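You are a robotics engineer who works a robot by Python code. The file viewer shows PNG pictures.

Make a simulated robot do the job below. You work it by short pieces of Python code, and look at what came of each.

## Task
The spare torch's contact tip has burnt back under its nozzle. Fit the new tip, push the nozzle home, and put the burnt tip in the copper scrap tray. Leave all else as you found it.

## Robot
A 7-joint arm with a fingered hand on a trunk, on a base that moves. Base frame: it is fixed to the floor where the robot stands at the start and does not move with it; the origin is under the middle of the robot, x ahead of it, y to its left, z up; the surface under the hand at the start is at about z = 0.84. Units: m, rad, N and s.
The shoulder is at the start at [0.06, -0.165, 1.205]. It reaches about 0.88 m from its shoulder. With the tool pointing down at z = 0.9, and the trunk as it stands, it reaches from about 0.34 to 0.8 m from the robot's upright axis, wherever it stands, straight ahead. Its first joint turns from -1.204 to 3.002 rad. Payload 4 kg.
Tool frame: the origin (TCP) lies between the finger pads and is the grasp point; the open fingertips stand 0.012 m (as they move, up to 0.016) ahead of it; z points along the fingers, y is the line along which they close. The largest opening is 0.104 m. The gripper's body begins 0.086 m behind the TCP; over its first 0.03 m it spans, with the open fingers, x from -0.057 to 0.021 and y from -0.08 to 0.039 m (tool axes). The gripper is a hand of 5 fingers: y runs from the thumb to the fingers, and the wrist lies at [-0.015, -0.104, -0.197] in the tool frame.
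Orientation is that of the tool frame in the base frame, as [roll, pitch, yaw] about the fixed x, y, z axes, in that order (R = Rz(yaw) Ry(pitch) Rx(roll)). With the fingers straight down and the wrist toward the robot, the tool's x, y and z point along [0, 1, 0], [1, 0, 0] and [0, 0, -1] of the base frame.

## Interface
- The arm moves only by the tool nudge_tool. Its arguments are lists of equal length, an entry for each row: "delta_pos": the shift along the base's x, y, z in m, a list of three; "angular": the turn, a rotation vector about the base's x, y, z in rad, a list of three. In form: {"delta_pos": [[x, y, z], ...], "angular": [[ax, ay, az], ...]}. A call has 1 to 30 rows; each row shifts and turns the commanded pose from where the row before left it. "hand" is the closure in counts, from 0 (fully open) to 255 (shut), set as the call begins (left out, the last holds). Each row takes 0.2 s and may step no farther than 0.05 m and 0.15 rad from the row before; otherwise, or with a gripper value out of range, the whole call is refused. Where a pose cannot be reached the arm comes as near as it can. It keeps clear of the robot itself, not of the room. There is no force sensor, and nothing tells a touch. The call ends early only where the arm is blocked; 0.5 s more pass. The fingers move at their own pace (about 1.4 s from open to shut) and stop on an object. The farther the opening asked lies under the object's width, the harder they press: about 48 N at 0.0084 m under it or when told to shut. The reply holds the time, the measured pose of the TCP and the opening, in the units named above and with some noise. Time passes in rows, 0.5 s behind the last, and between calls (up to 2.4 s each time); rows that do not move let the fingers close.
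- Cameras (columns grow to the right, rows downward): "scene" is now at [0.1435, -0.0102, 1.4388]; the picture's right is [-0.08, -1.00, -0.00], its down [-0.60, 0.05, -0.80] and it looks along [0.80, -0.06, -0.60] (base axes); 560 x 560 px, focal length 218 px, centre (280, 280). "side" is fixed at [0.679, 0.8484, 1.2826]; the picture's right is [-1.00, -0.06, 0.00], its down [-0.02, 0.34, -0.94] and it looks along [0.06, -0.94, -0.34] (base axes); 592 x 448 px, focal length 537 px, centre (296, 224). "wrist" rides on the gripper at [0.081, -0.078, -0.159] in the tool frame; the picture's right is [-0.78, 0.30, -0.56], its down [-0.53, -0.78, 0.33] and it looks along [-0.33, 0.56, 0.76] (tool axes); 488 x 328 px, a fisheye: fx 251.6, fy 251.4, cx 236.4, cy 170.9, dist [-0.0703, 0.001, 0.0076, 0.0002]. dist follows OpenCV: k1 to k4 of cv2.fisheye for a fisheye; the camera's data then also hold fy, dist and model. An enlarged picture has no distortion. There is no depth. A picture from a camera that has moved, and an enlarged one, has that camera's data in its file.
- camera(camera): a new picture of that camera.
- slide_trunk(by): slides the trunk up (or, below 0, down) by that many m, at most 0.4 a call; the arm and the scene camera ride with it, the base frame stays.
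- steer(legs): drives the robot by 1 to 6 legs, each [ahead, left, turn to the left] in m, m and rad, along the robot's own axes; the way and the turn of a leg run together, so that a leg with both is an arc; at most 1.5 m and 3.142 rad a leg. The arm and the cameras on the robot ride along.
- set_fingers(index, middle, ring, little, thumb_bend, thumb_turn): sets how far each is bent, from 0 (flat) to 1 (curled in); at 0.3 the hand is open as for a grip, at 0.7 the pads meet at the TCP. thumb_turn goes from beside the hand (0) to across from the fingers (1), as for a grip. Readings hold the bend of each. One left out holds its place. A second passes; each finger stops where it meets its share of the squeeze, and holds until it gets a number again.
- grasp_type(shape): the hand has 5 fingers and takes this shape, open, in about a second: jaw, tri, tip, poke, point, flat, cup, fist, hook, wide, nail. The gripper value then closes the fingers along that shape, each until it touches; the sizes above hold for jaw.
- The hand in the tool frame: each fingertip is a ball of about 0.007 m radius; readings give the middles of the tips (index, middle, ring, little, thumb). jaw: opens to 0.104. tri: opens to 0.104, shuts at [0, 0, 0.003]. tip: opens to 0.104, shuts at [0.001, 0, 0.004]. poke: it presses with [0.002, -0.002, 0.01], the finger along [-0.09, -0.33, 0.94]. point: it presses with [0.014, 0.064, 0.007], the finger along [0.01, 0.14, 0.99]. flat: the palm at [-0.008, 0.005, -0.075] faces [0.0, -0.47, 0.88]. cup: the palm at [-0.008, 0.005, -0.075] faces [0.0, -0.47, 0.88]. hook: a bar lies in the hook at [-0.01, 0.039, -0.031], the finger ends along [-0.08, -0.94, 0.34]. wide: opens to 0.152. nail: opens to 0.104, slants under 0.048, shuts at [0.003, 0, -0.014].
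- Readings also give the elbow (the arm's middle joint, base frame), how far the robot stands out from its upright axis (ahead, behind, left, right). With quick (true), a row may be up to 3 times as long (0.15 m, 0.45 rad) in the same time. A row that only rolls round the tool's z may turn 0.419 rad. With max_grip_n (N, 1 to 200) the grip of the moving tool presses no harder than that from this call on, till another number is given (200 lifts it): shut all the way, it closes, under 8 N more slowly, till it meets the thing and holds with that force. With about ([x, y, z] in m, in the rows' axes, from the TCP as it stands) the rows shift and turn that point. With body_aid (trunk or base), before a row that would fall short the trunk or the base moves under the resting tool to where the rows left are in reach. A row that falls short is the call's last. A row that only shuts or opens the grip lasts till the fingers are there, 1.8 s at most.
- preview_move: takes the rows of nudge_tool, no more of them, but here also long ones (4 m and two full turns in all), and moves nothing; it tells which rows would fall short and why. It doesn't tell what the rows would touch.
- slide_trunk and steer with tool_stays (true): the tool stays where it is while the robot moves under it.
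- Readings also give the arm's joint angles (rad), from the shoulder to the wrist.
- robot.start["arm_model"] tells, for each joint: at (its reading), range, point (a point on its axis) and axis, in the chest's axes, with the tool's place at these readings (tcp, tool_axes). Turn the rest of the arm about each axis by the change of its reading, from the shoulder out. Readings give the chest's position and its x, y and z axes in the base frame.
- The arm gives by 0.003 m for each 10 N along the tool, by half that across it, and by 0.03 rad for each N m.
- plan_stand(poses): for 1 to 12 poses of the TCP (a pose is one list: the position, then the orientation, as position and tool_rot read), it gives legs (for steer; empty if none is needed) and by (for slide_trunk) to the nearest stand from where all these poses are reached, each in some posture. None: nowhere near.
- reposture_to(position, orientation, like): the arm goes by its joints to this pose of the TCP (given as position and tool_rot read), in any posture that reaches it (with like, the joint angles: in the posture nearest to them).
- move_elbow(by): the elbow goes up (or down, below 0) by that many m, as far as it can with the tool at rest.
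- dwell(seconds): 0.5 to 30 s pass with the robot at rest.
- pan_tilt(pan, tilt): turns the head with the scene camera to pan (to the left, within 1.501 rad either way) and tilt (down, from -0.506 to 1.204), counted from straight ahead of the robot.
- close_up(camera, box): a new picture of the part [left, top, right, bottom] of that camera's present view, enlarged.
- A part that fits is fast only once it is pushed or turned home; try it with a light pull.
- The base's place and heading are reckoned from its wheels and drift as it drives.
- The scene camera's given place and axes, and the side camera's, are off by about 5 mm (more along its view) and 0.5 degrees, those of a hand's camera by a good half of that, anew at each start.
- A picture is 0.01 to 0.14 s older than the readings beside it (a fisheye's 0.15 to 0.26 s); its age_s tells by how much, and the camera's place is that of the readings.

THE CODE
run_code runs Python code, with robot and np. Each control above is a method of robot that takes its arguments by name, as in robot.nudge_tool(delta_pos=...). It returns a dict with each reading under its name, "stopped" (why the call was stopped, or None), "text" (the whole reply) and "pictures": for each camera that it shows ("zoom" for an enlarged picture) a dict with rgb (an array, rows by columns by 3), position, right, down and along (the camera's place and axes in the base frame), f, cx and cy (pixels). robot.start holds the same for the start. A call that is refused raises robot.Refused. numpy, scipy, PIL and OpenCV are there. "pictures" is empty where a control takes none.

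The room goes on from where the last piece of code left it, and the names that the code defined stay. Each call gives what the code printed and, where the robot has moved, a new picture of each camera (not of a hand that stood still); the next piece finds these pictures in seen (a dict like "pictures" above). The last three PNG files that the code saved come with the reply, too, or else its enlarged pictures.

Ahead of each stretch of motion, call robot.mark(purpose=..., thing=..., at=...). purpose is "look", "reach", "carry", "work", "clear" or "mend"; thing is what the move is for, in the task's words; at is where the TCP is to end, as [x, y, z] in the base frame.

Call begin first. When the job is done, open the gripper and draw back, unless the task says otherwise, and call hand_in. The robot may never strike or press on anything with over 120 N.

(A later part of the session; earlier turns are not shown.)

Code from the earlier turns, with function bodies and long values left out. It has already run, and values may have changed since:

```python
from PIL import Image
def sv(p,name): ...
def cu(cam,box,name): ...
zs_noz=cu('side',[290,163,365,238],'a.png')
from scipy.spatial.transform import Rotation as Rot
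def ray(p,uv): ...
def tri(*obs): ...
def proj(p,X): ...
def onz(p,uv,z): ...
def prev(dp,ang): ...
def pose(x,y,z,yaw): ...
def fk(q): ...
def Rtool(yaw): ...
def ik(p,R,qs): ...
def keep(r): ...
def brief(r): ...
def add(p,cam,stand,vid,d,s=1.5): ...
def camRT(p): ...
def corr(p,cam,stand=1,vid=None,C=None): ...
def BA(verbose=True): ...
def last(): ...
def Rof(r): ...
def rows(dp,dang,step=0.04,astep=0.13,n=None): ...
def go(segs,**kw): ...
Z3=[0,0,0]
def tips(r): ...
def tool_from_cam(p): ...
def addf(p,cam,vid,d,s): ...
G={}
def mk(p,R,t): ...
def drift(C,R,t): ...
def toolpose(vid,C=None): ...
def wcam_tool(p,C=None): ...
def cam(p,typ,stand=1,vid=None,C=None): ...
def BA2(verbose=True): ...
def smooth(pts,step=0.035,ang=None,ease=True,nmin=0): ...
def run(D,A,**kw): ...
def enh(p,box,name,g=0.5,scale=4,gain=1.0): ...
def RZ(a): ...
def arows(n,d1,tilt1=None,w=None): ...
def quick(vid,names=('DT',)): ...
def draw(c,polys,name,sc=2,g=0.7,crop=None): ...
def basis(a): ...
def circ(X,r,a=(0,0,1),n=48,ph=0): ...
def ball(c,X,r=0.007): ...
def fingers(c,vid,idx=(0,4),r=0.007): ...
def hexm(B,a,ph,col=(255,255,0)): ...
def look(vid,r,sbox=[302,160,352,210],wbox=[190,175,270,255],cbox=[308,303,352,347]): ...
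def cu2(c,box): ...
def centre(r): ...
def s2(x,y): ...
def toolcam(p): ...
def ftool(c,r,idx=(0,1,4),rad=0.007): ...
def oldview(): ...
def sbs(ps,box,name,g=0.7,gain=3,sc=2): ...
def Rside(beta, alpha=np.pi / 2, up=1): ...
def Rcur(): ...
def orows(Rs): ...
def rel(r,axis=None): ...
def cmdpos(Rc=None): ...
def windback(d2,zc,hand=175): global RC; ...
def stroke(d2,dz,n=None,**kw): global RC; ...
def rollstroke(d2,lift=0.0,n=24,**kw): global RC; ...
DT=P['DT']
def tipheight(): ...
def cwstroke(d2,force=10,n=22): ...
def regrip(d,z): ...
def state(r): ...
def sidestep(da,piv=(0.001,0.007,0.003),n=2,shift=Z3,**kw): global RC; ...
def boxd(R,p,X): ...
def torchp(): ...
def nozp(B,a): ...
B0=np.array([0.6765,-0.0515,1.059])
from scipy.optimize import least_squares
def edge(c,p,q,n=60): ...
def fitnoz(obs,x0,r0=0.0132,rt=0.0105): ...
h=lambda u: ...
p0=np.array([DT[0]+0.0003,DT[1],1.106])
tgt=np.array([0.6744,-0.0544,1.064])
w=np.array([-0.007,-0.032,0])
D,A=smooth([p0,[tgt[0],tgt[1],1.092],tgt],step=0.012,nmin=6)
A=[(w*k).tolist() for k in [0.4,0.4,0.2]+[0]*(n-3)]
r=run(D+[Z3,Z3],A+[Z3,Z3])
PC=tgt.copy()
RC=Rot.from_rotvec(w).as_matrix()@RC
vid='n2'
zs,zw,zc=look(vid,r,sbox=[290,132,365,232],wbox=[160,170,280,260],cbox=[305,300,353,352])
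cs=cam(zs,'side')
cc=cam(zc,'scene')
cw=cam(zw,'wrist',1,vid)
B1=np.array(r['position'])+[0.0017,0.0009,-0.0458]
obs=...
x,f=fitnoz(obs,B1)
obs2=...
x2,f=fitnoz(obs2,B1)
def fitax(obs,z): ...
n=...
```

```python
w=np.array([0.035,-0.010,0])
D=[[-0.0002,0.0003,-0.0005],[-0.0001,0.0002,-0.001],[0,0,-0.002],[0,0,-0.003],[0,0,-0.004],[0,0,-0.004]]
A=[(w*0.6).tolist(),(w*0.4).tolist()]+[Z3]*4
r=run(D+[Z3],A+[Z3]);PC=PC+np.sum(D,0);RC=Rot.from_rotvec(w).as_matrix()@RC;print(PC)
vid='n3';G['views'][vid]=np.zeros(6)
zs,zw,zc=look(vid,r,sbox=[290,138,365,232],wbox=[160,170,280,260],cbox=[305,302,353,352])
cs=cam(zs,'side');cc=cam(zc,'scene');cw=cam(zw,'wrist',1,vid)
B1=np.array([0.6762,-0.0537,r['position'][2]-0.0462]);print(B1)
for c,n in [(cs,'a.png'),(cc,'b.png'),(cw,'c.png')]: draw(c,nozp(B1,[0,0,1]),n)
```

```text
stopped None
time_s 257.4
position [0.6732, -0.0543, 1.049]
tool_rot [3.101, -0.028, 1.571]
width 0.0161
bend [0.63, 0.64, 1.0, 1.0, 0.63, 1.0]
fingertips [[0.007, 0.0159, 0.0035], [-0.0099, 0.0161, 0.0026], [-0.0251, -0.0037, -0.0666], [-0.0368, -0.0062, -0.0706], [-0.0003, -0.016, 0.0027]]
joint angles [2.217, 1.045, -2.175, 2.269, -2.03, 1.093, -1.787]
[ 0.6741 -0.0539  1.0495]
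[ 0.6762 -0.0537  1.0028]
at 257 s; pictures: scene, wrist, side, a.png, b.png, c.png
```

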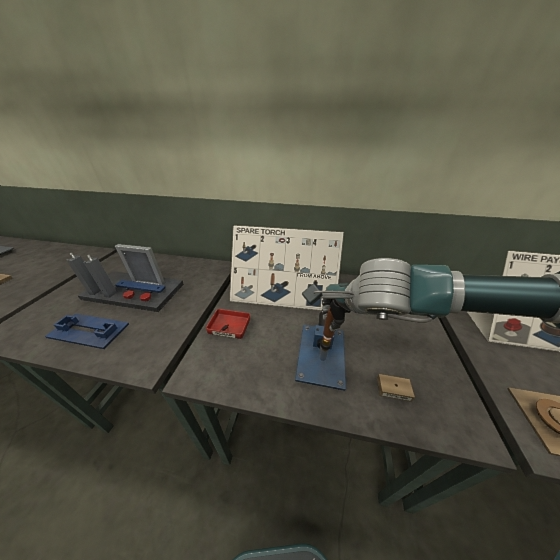

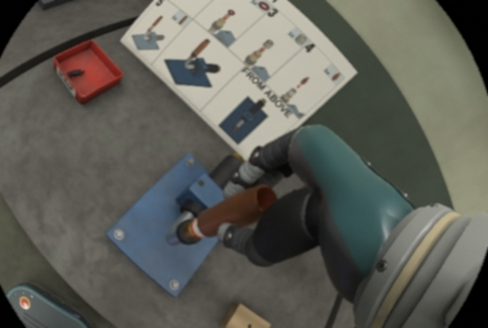

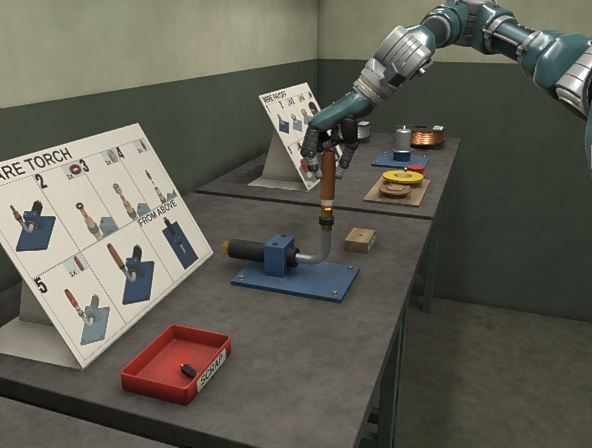

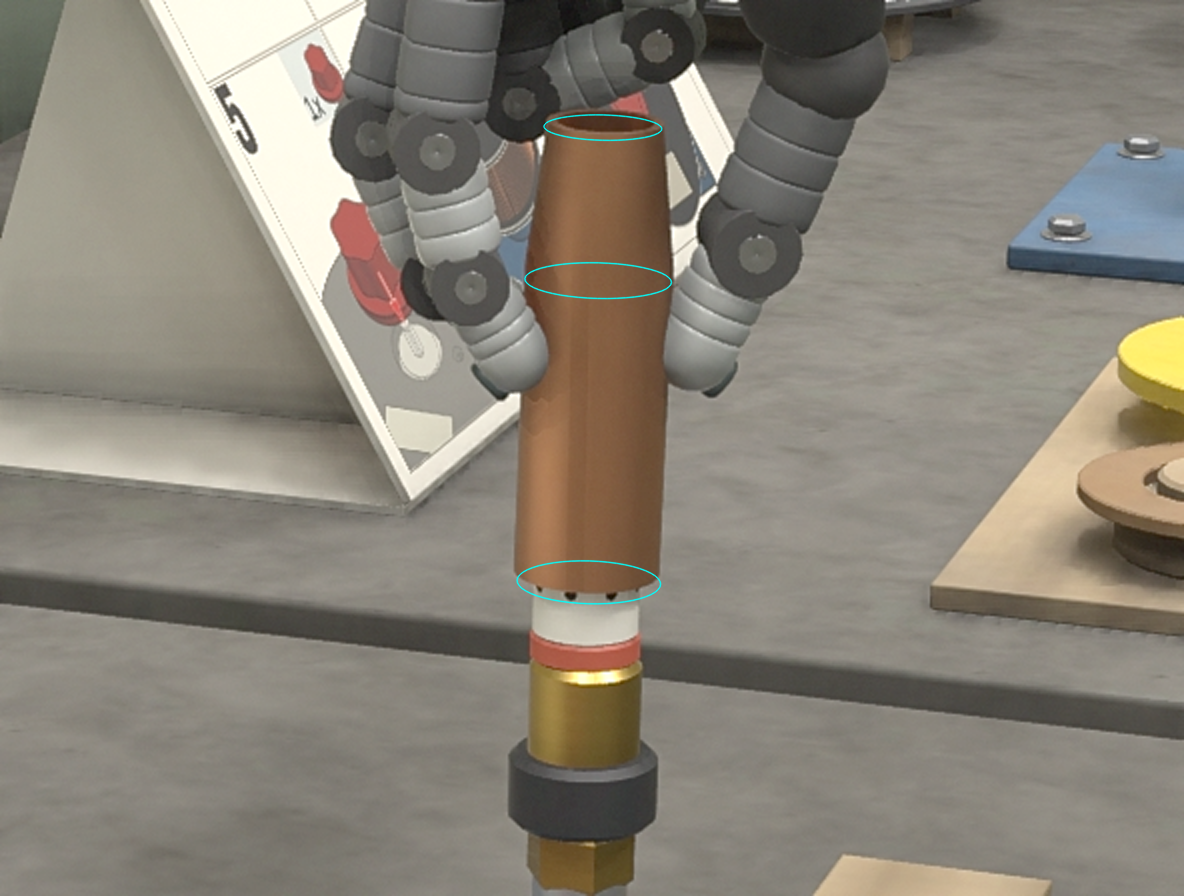

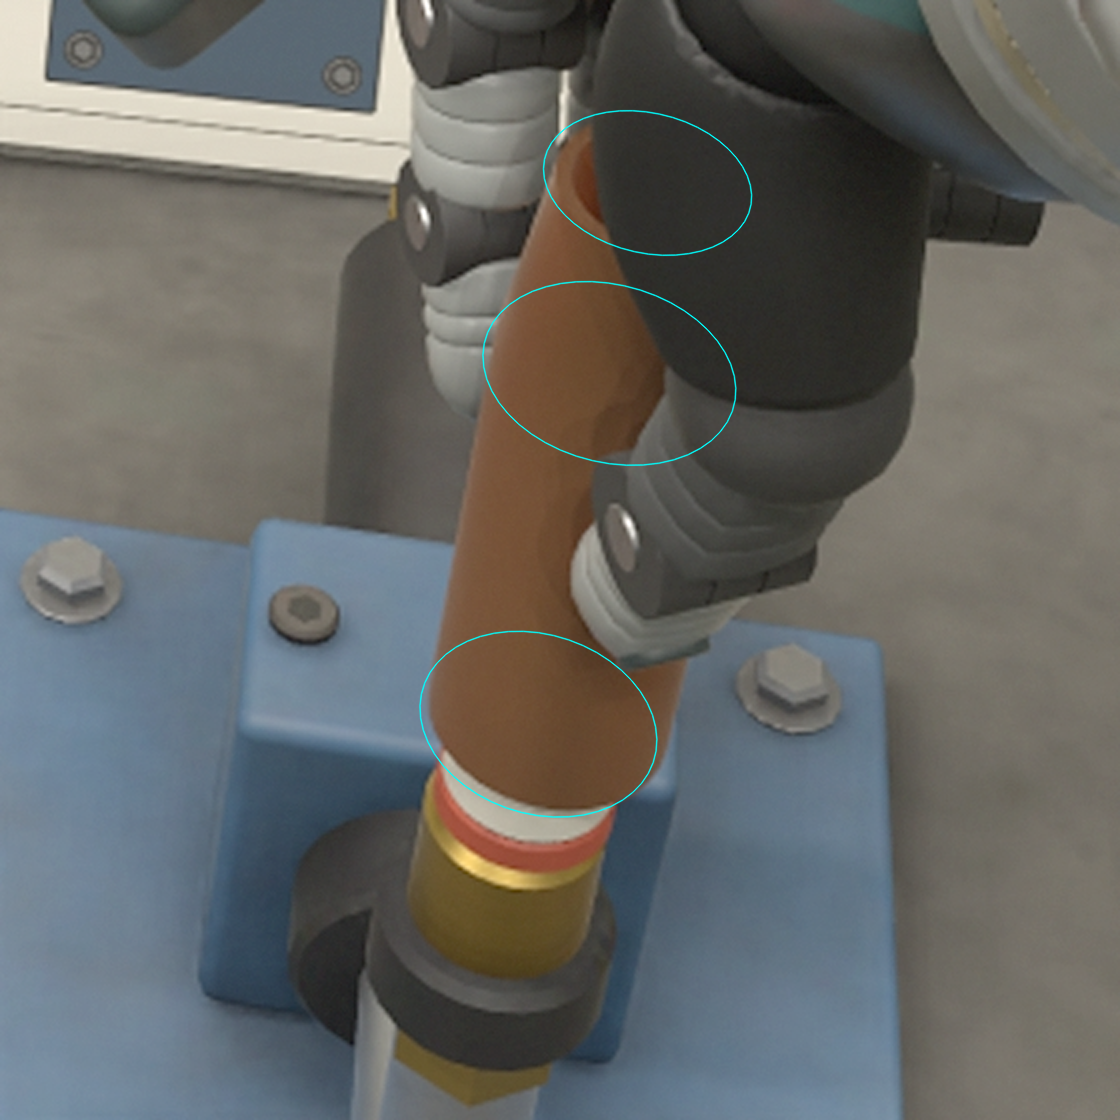

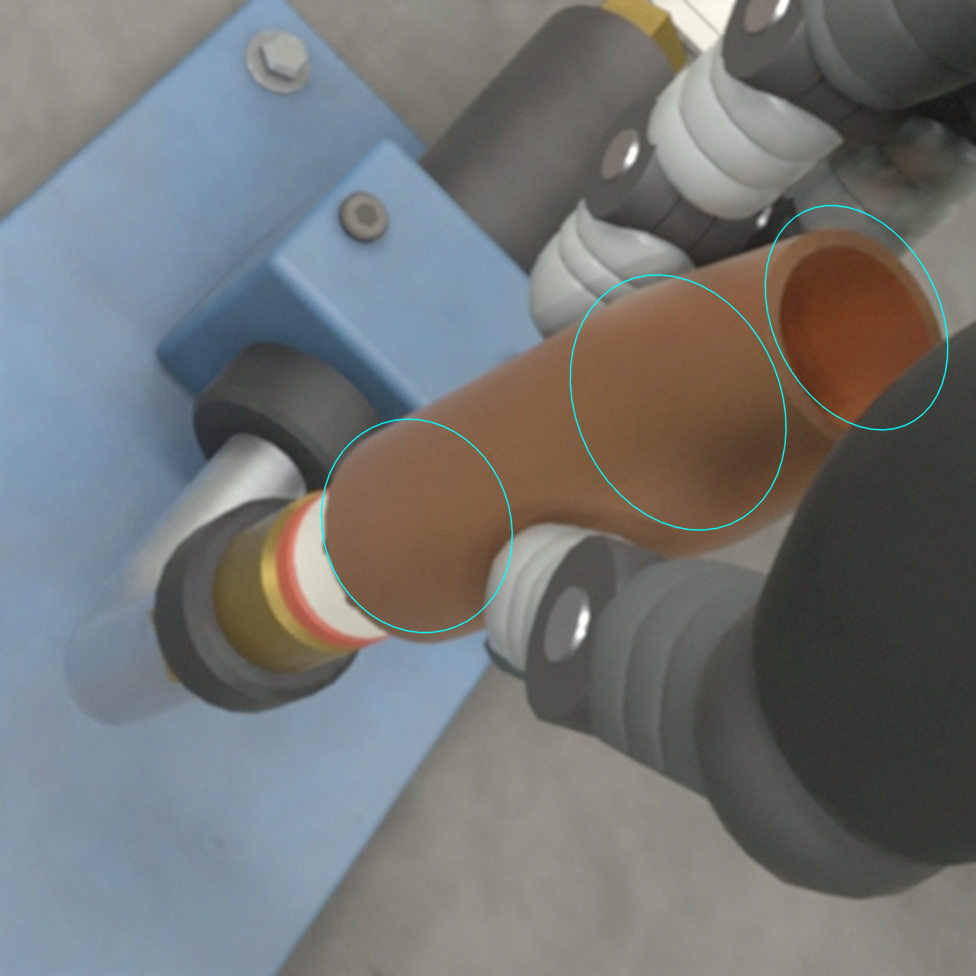

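```python
robot.mark(purpose='work',thing='nozzle',at=[0.6743,-0.0531,1.012])
D=[[0.0001,0.0005,-0.003],[0.0001,0.0003,-0.004],[0,0,-0.004],[0,0,-0.004],[0,0,-0.004],[0,0,-0.004],[0,0,-0.004]]
r=run(D+[Z3],[Z3]*8);PC=PC+np.sum(D,0);print(PC)
vid='n4';G['views'][vid]=np.zeros(6)
zs,zw,zc=look(vid,r,sbox=[290,150,365,238],wbox=[160,170,280,260],cbox=[305,305,353,355])
cs=cam(zs,'side');cc=cam(zc,'scene');cw=cam(zw,'wrist',1,vid)
B1=np.array([0.6762,-0.0537,r['position'][2]-0.0455]);print(B1)
for c,n in [(cs,'a.png'),(cc,'b.png'),(cw,'c.png')]: draw(c,nozp(B1,[0,0,1]),n)
```

```text
stopped None
time_s 259.4
position [0.6745, -0.0531, 1.0234]
tool_rot [3.1, -0.027, 1.573]
width 0.0162
bend [0.63, 0.64, 1.0, 1.0, 0.63, 1.0]
fingertips [[0.007, 0.0159, 0.0035], [-0.0099, 0.0161, 0.0026], [-0.0251, -0.0037, -0.0666], [-0.0368, -0.0062, -0.0706], [-0.0011, -0.0162, 0.0023]]
joint angles [2.115, 1.047, -2.157, 2.278, -2.135, 1.086, -1.738]
[ 0.6743 -0.0531  1.0225]
[ 0.6762 -0.0537  0.9779]
at 259 s; pictures: scene, wrist, side, a.png, b.png, c.png
```

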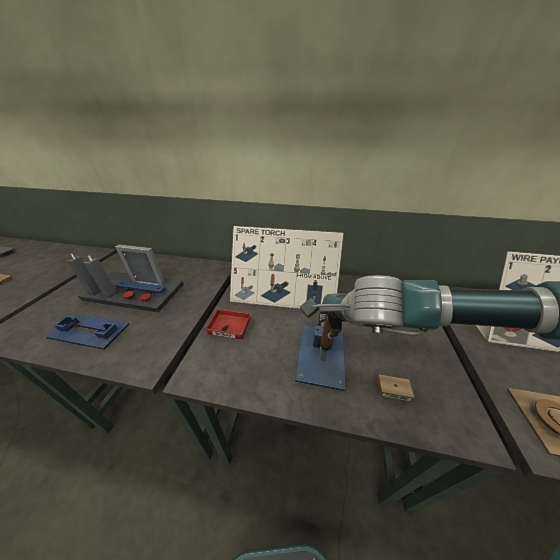

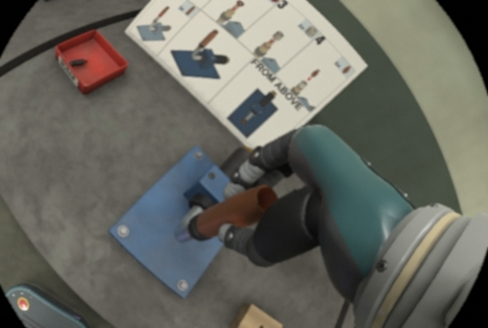

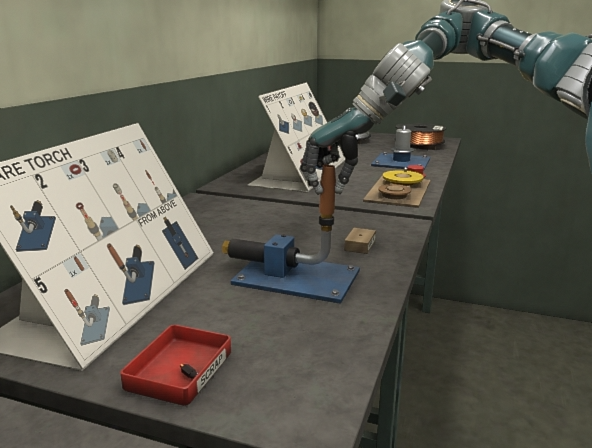

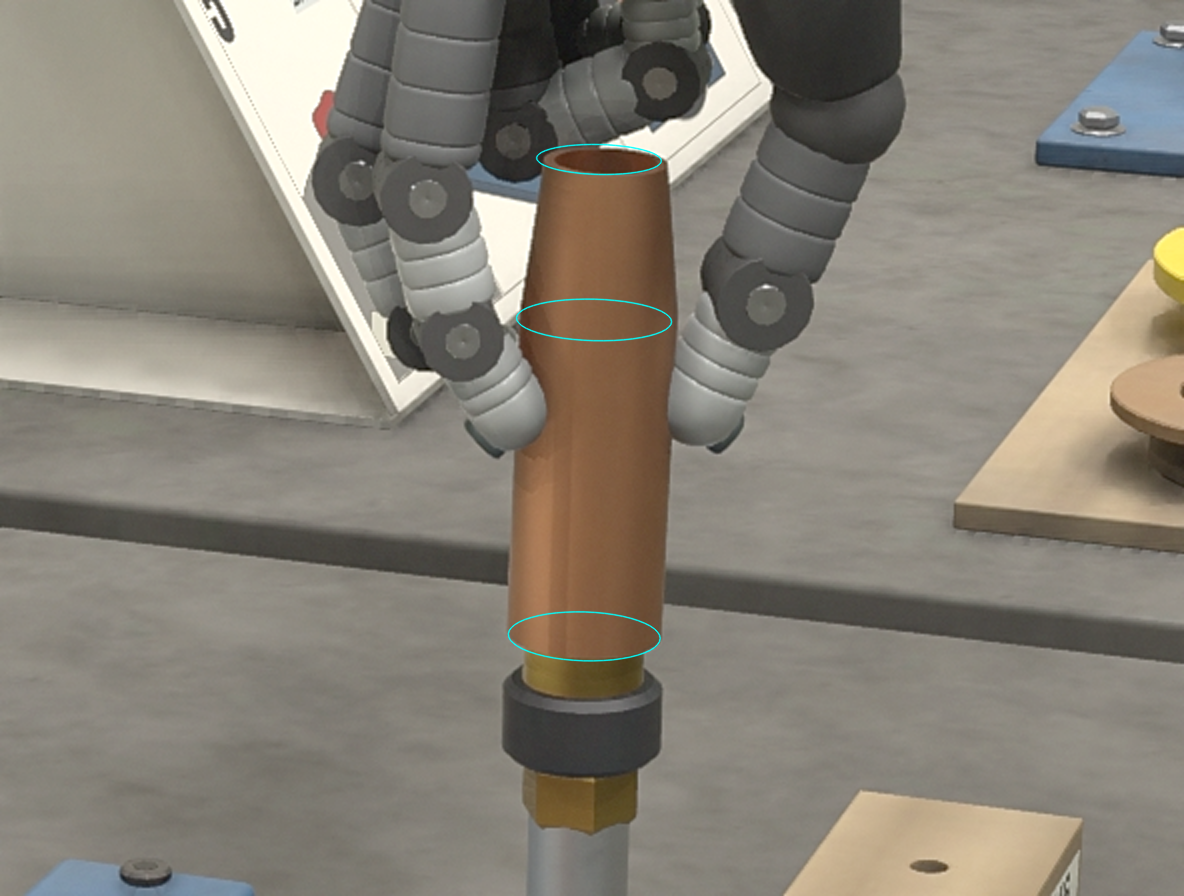

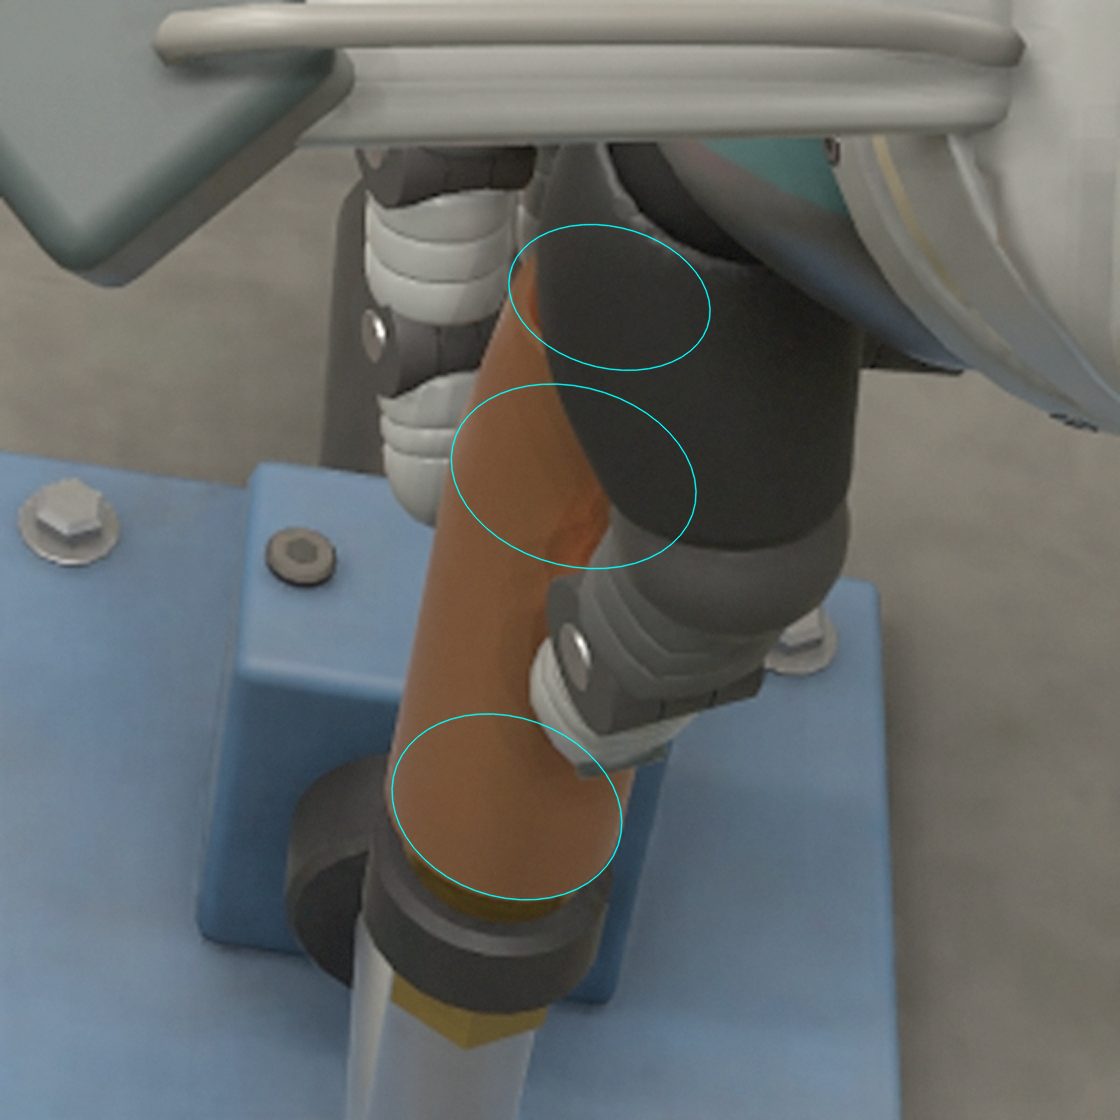

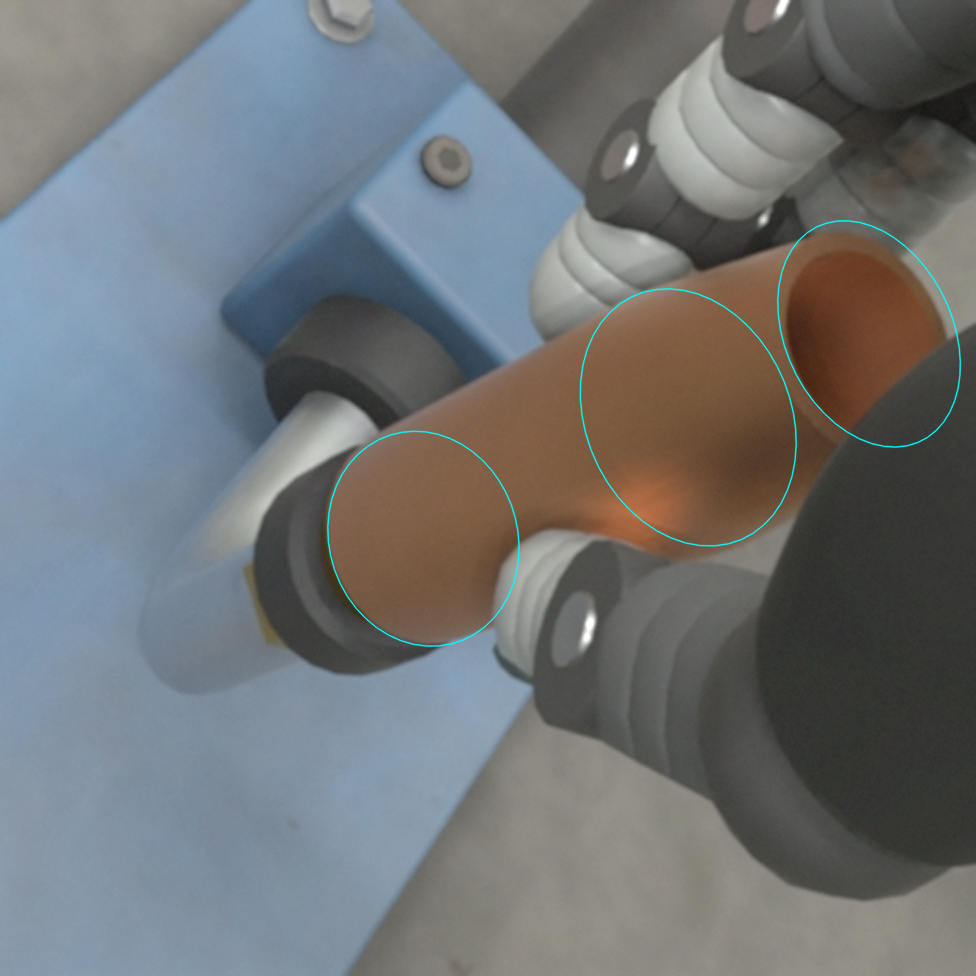

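```python
D=[[0.0004,0,-0.002],[0.0002,0,-0.003],[0,0,-0.003],[0,0,-0.003],[0,0,-0.002],[0,0,-0.002]]
r=run(D+[Z3],[Z3]*7,hand=255,max_grip_n=40);PC=PC+np.sum(D,0);print(PC)
vid='n5';G['views'][vid]=np.zeros(6)
zs,zw,zc=look(vid,r,sbox=[290,163,365,238],wbox=[160,170,280,260],cbox=[305,305,353,355])
cs=cam(zs,'side');cc=cam(zc,'scene');cw=cam(zw,'wrist',1,vid)
B1=np.array([0.6762,-0.0537,0.9695])
draw(cs,nozp(B1,[0,0,1]),'a.png');draw(cam(zs_noz,'side'),nozp(B1,[0,0,1]),'b.png');draw(cw,nozp(B1,[0,0,1]),'c.png')
```

```text
stopped None
time_s 261.3
position [0.6754, -0.0517, 1.0153]
tool_rot [3.093, -0.026, 1.573]
width 0.0147
bend [0.65, 0.64, 1.0, 1.0, 0.62, 1.0]
fingertips [[0.0095, 0.0141, 0.0027], [-0.0085, 0.0159, 0.0034], [-0.0251, -0.0037, -0.0666], [-0.0368, -0.0062, -0.0706], [-0.0035, -0.0155, 0.0024]]
joint angles [2.086, 1.042, -2.162, 2.271, -2.171, 1.073, -1.721]
[ 0.6749 -0.0531  1.0075]
at 261 s; pictures: scene, wrist, side, a.png, b.png, c.png
```

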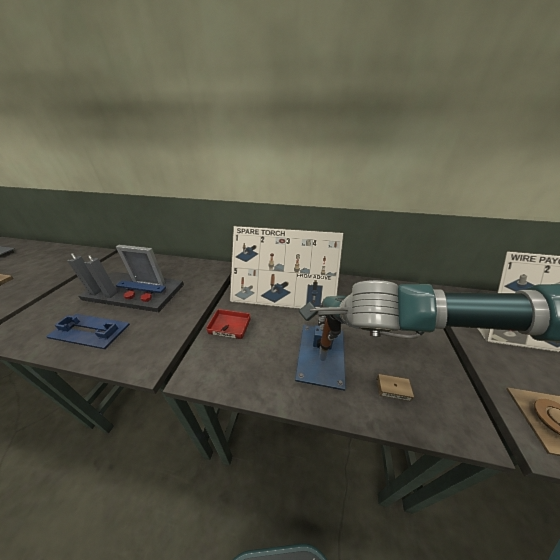

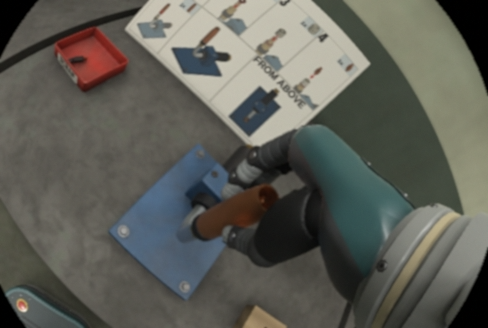

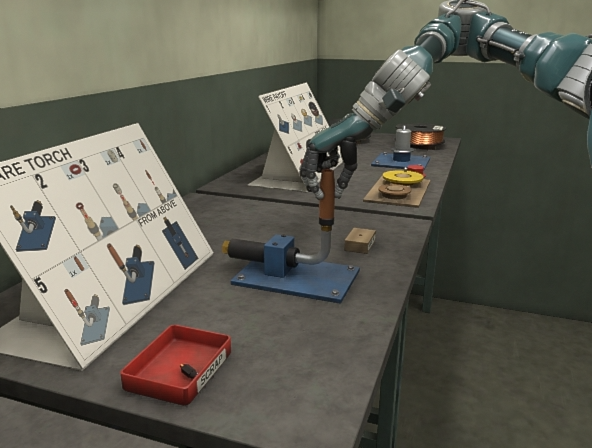

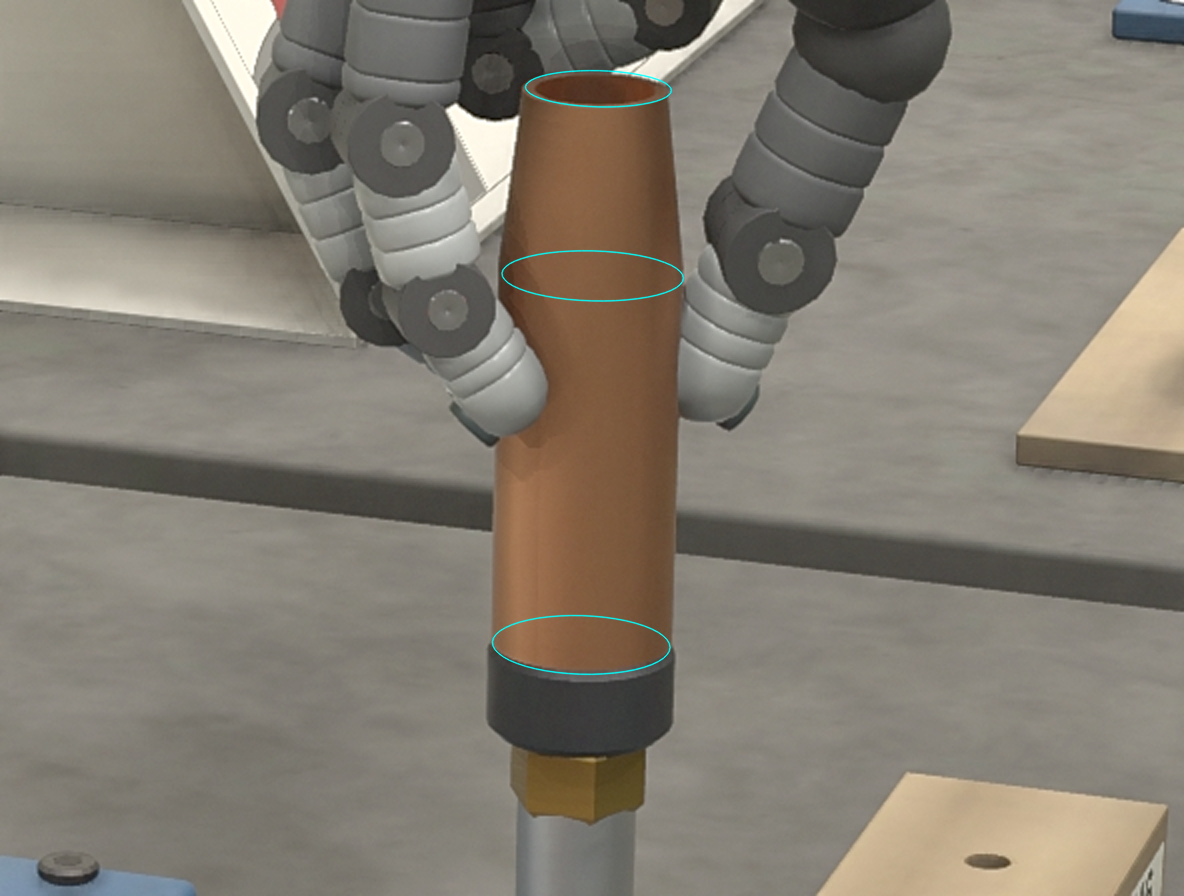

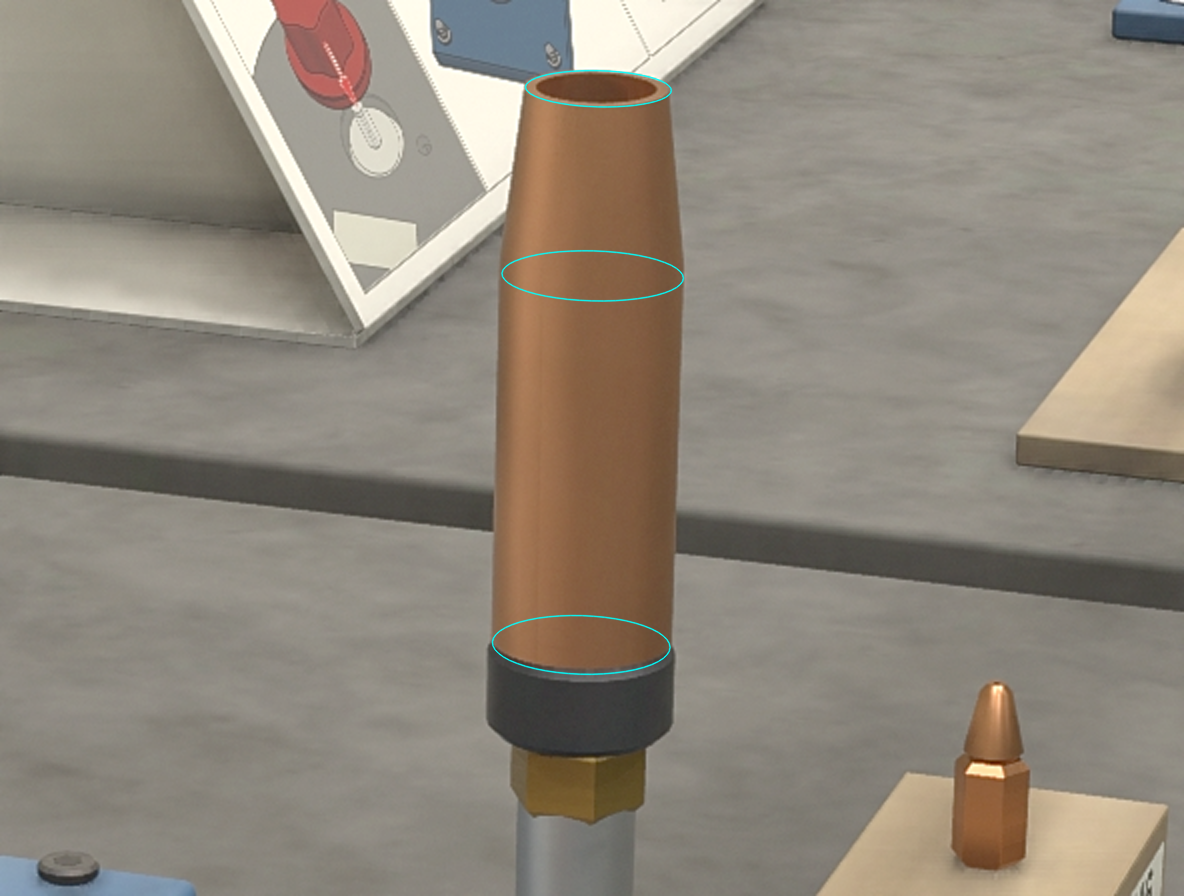

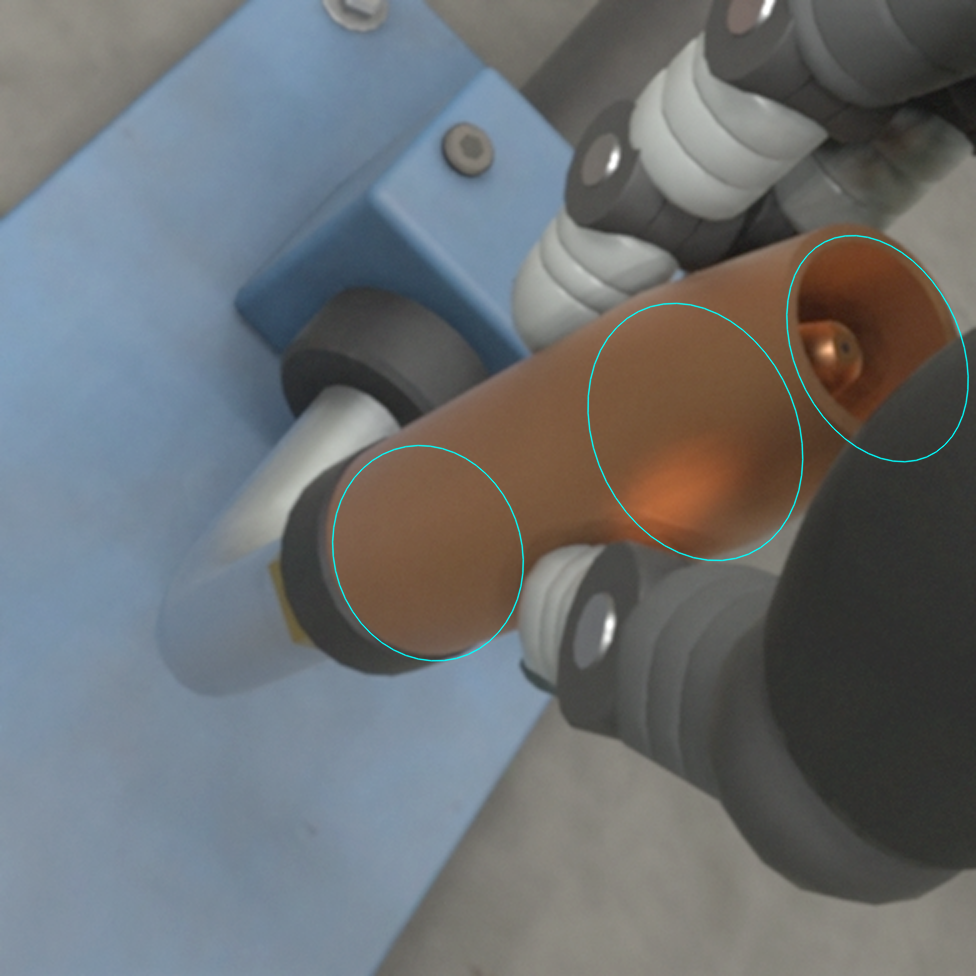

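```python
robot.mark(purpose='work',thing='nozzle',at=[0.675,-0.053,1.022])
D=[[0,0,0.003],[0,0,0.0035]]
r=run(D,[Z3]*2);PC=PC+np.sum(D,0)
D=[Z3,Z3,[0,0,0.002],[0,0,0.003],[0,0,0.003]]
r=run(D,[Z3]*5,hand=255,max_grip_n=3);PC=PC+np.sum(D,0);print(PC)
vid='n6';G['views'][vid]=np.zeros(6)
zs,zw,zc=look(vid,r,sbox=[290,163,365,238],wbox=[160,170,280,260],cbox=[305,305,353,355])
draw(cam(zs,'side'),nozp(B1,[0,0,1]),'a.png');sv(zw,'b.png')
```

```text
stopped None
time_s 262.0
position [0.6733, -0.0528, 1.0147]
tool_rot [3.101, -0.025, 1.573]
width 0.0143
bend [0.65, 0.63, 1.0, 1.0, 0.62, 1.0]
fingertips [[0.0095, 0.0141, 0.0027], [-0.0077, 0.0158, 0.0035], [-0.0251, -0.0037, -0.0666], [-0.0368, -0.0062, -0.0706], [-0.0031, -0.0162, 0.0022]]
joint angles [2.089, 1.042, -2.159, 2.269, -2.157, 1.077, -1.733]
stopped None
time_s 263.5
position [0.6745, -0.0541, 1.0202]
tool_rot [3.103, -0.025, 1.572]
width 0.0184
bend [0.61, 0.62, 1.0, 1.0, 0.63, 1.0]
fingertips [[0.0082, 0.0175, 0.0052], [-0.0085, 0.0169, 0.0039], [-0.0253, -0.005, -0.0642], [-0.037, -0.0059, -0.0689], [-0.0001, -0.0184, 0.003]]
joint angles [2.103, 1.047, -2.152, 2.274, -2.138, 1.089, -1.74]
[ 0.6749 -0.0531  1.022 ]
at 264 s; pictures: scene, wrist, side, a.png, b.png
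```

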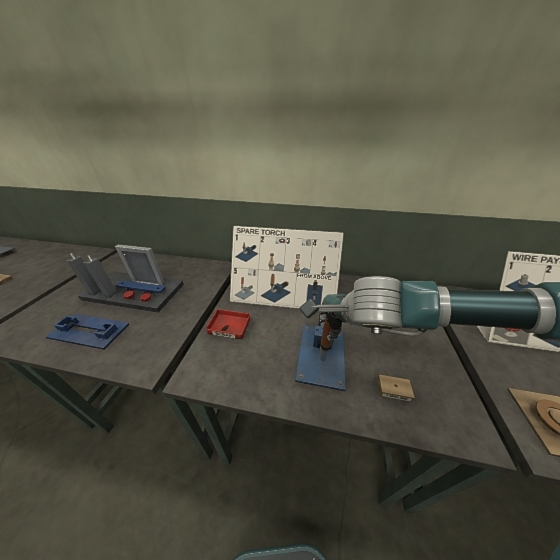

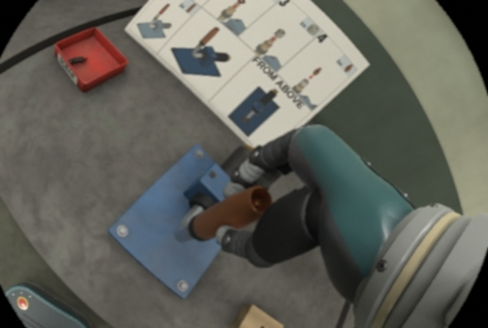

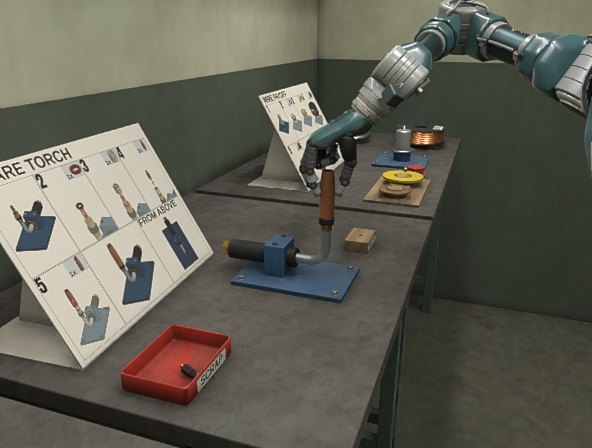

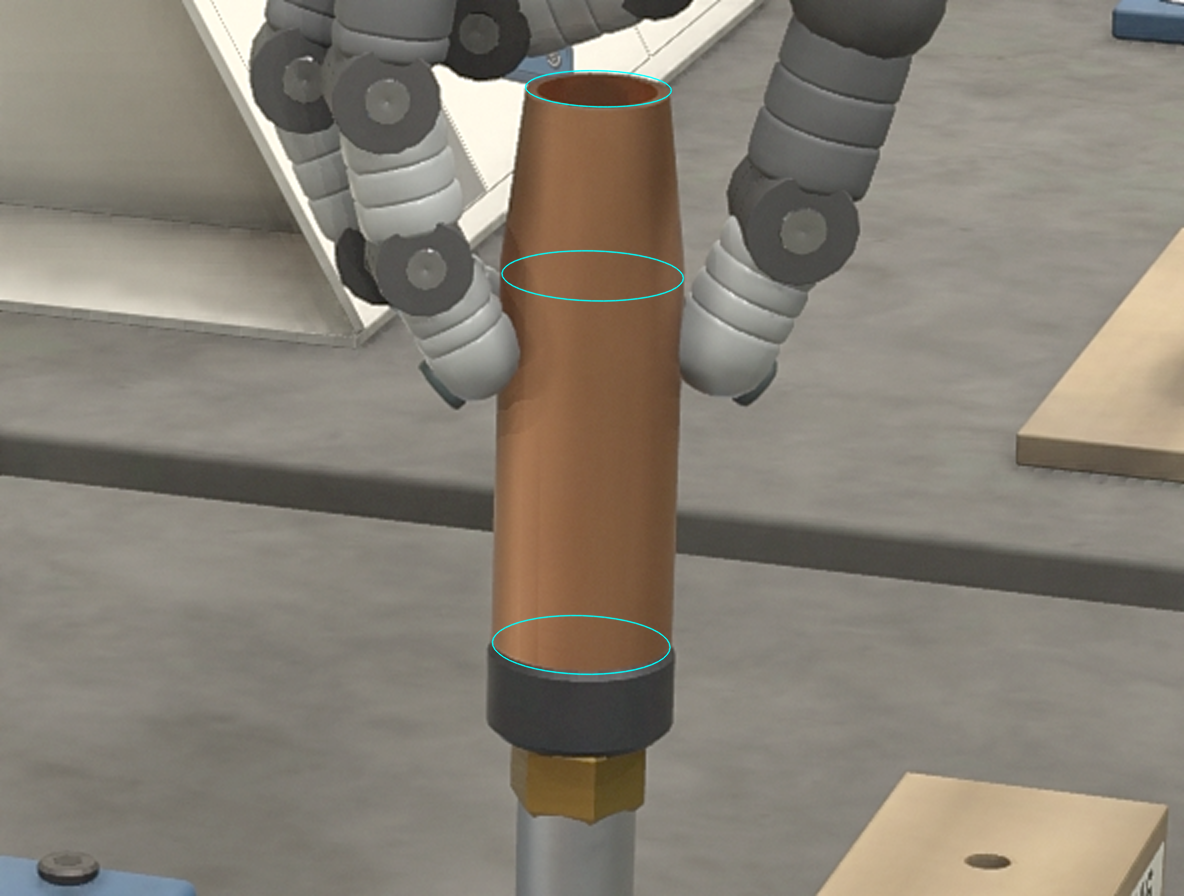

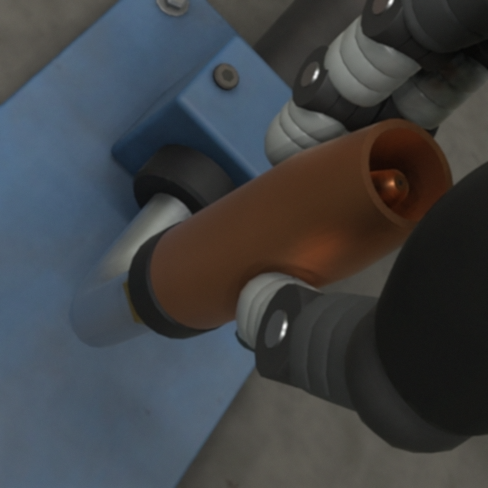

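```python
tgt=np.array([0.60,-0.10,1.15])
robot.mark(purpose='clear',thing='nozzle',at=tgt.tolist())
D,A=smooth([PC,[PC[0],PC[1],1.06],[0.672,-0.055,1.10],[0.645,-0.072,1.135],tgt],step=0.025)
print(prev(D,A))
r=run([Z3,Z3]+D,[Z3,Z3]+A,hand=0,max_grip_n=200)
zs=cu2('side',[290,163,365,238]);zt=cu2('side',[110,310,240,410]);zc=cu2('scene',[195,215,430,420])
sbs_=np.hstack([np.asarray(zs['rgb'])[:,200:400],np.asarray(zs_noz['rgb'])[:,200:400]]);Image.fromarray(sbs_).resize((800,896),Image.BICUBIC).save('a.png')
sv(zt,'b.png');sv(zc,'c.png')
```

```text
every row is in reach
fingertips at the last pose, as now bent (base frame): [[0.617, -0.091, 1.146], [0.617, -0.108, 1.146], [0.592, -0.127, 1.213], [0.591, -0.139, 1.217], [0.581, -0.1, 1.146]]
stopped None
time_s 268.0
position [0.5989, -0.0985, 1.1496]
tool_rot [3.101, -0.03, 1.569]
width 0.1039
bend [0.3, 0.3, 0.95, 0.96, 0.3, 0.97]
fingertips [[0.0095, 0.0575, 0.003], [-0.0082, 0.0594, 0.0038], [-0.0253, -0.0065, -0.0543], [-0.0362, -0.0087, -0.0617], [0.0001, -0.0597, 0.0013]]
joint angles [2.475, 1.318, -1.99, 2.386, -1.677, 1.37, -2.059]
at 268 s; pictures: scene, wrist, side, a.png, b.png, c.png
```

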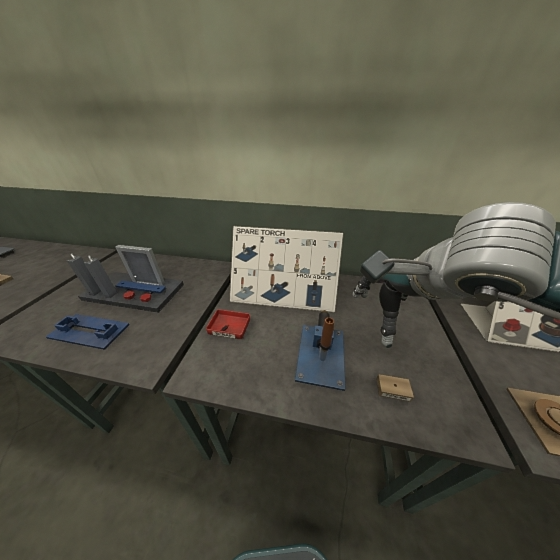

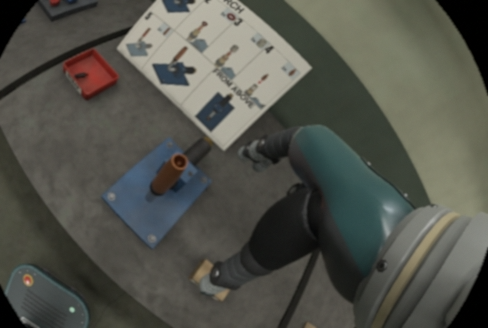

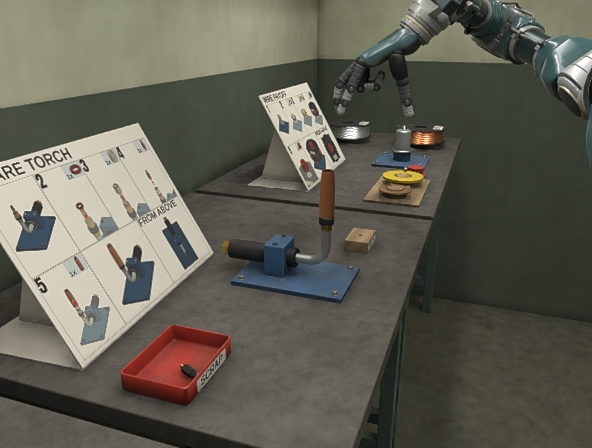

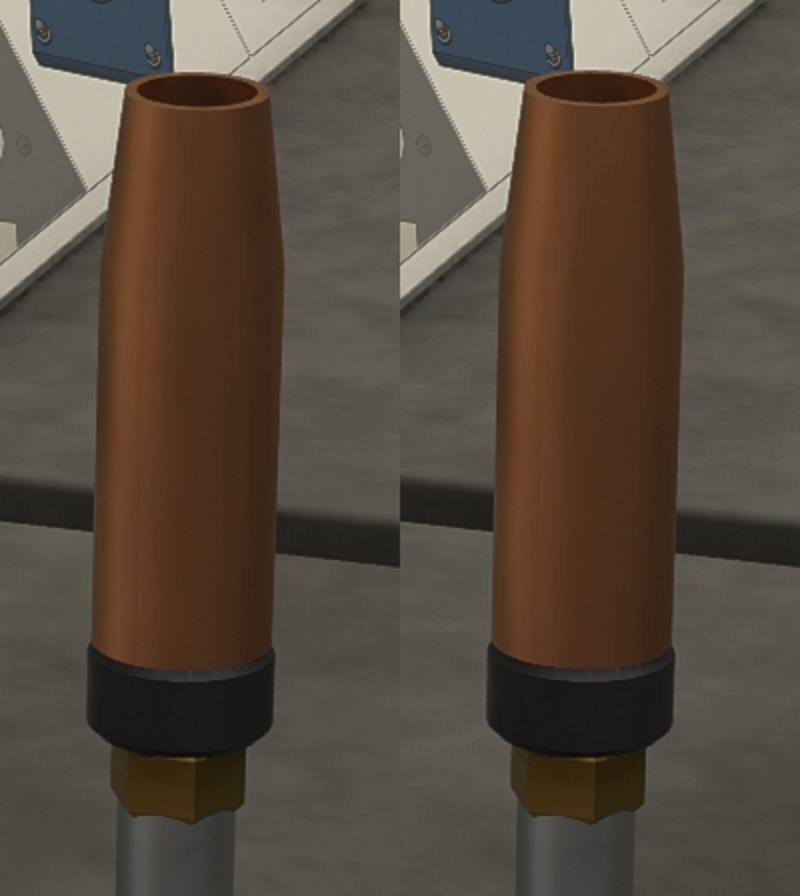

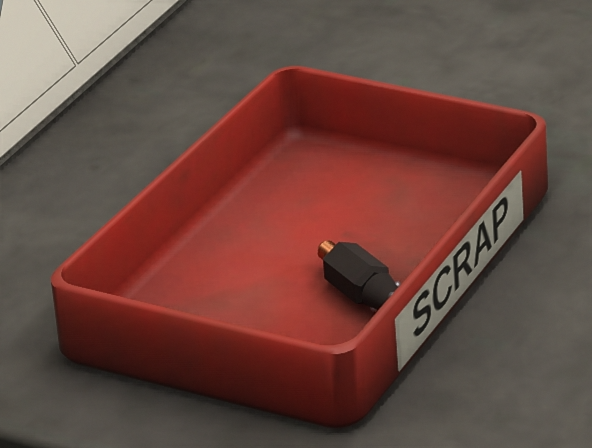

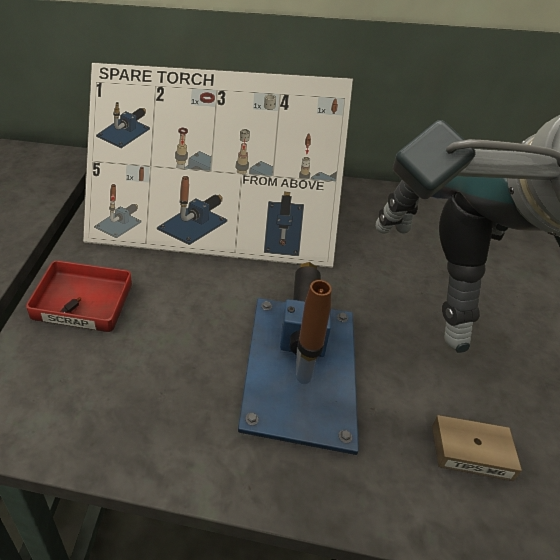

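Request:
hand_in()

```text
Handed in.
```

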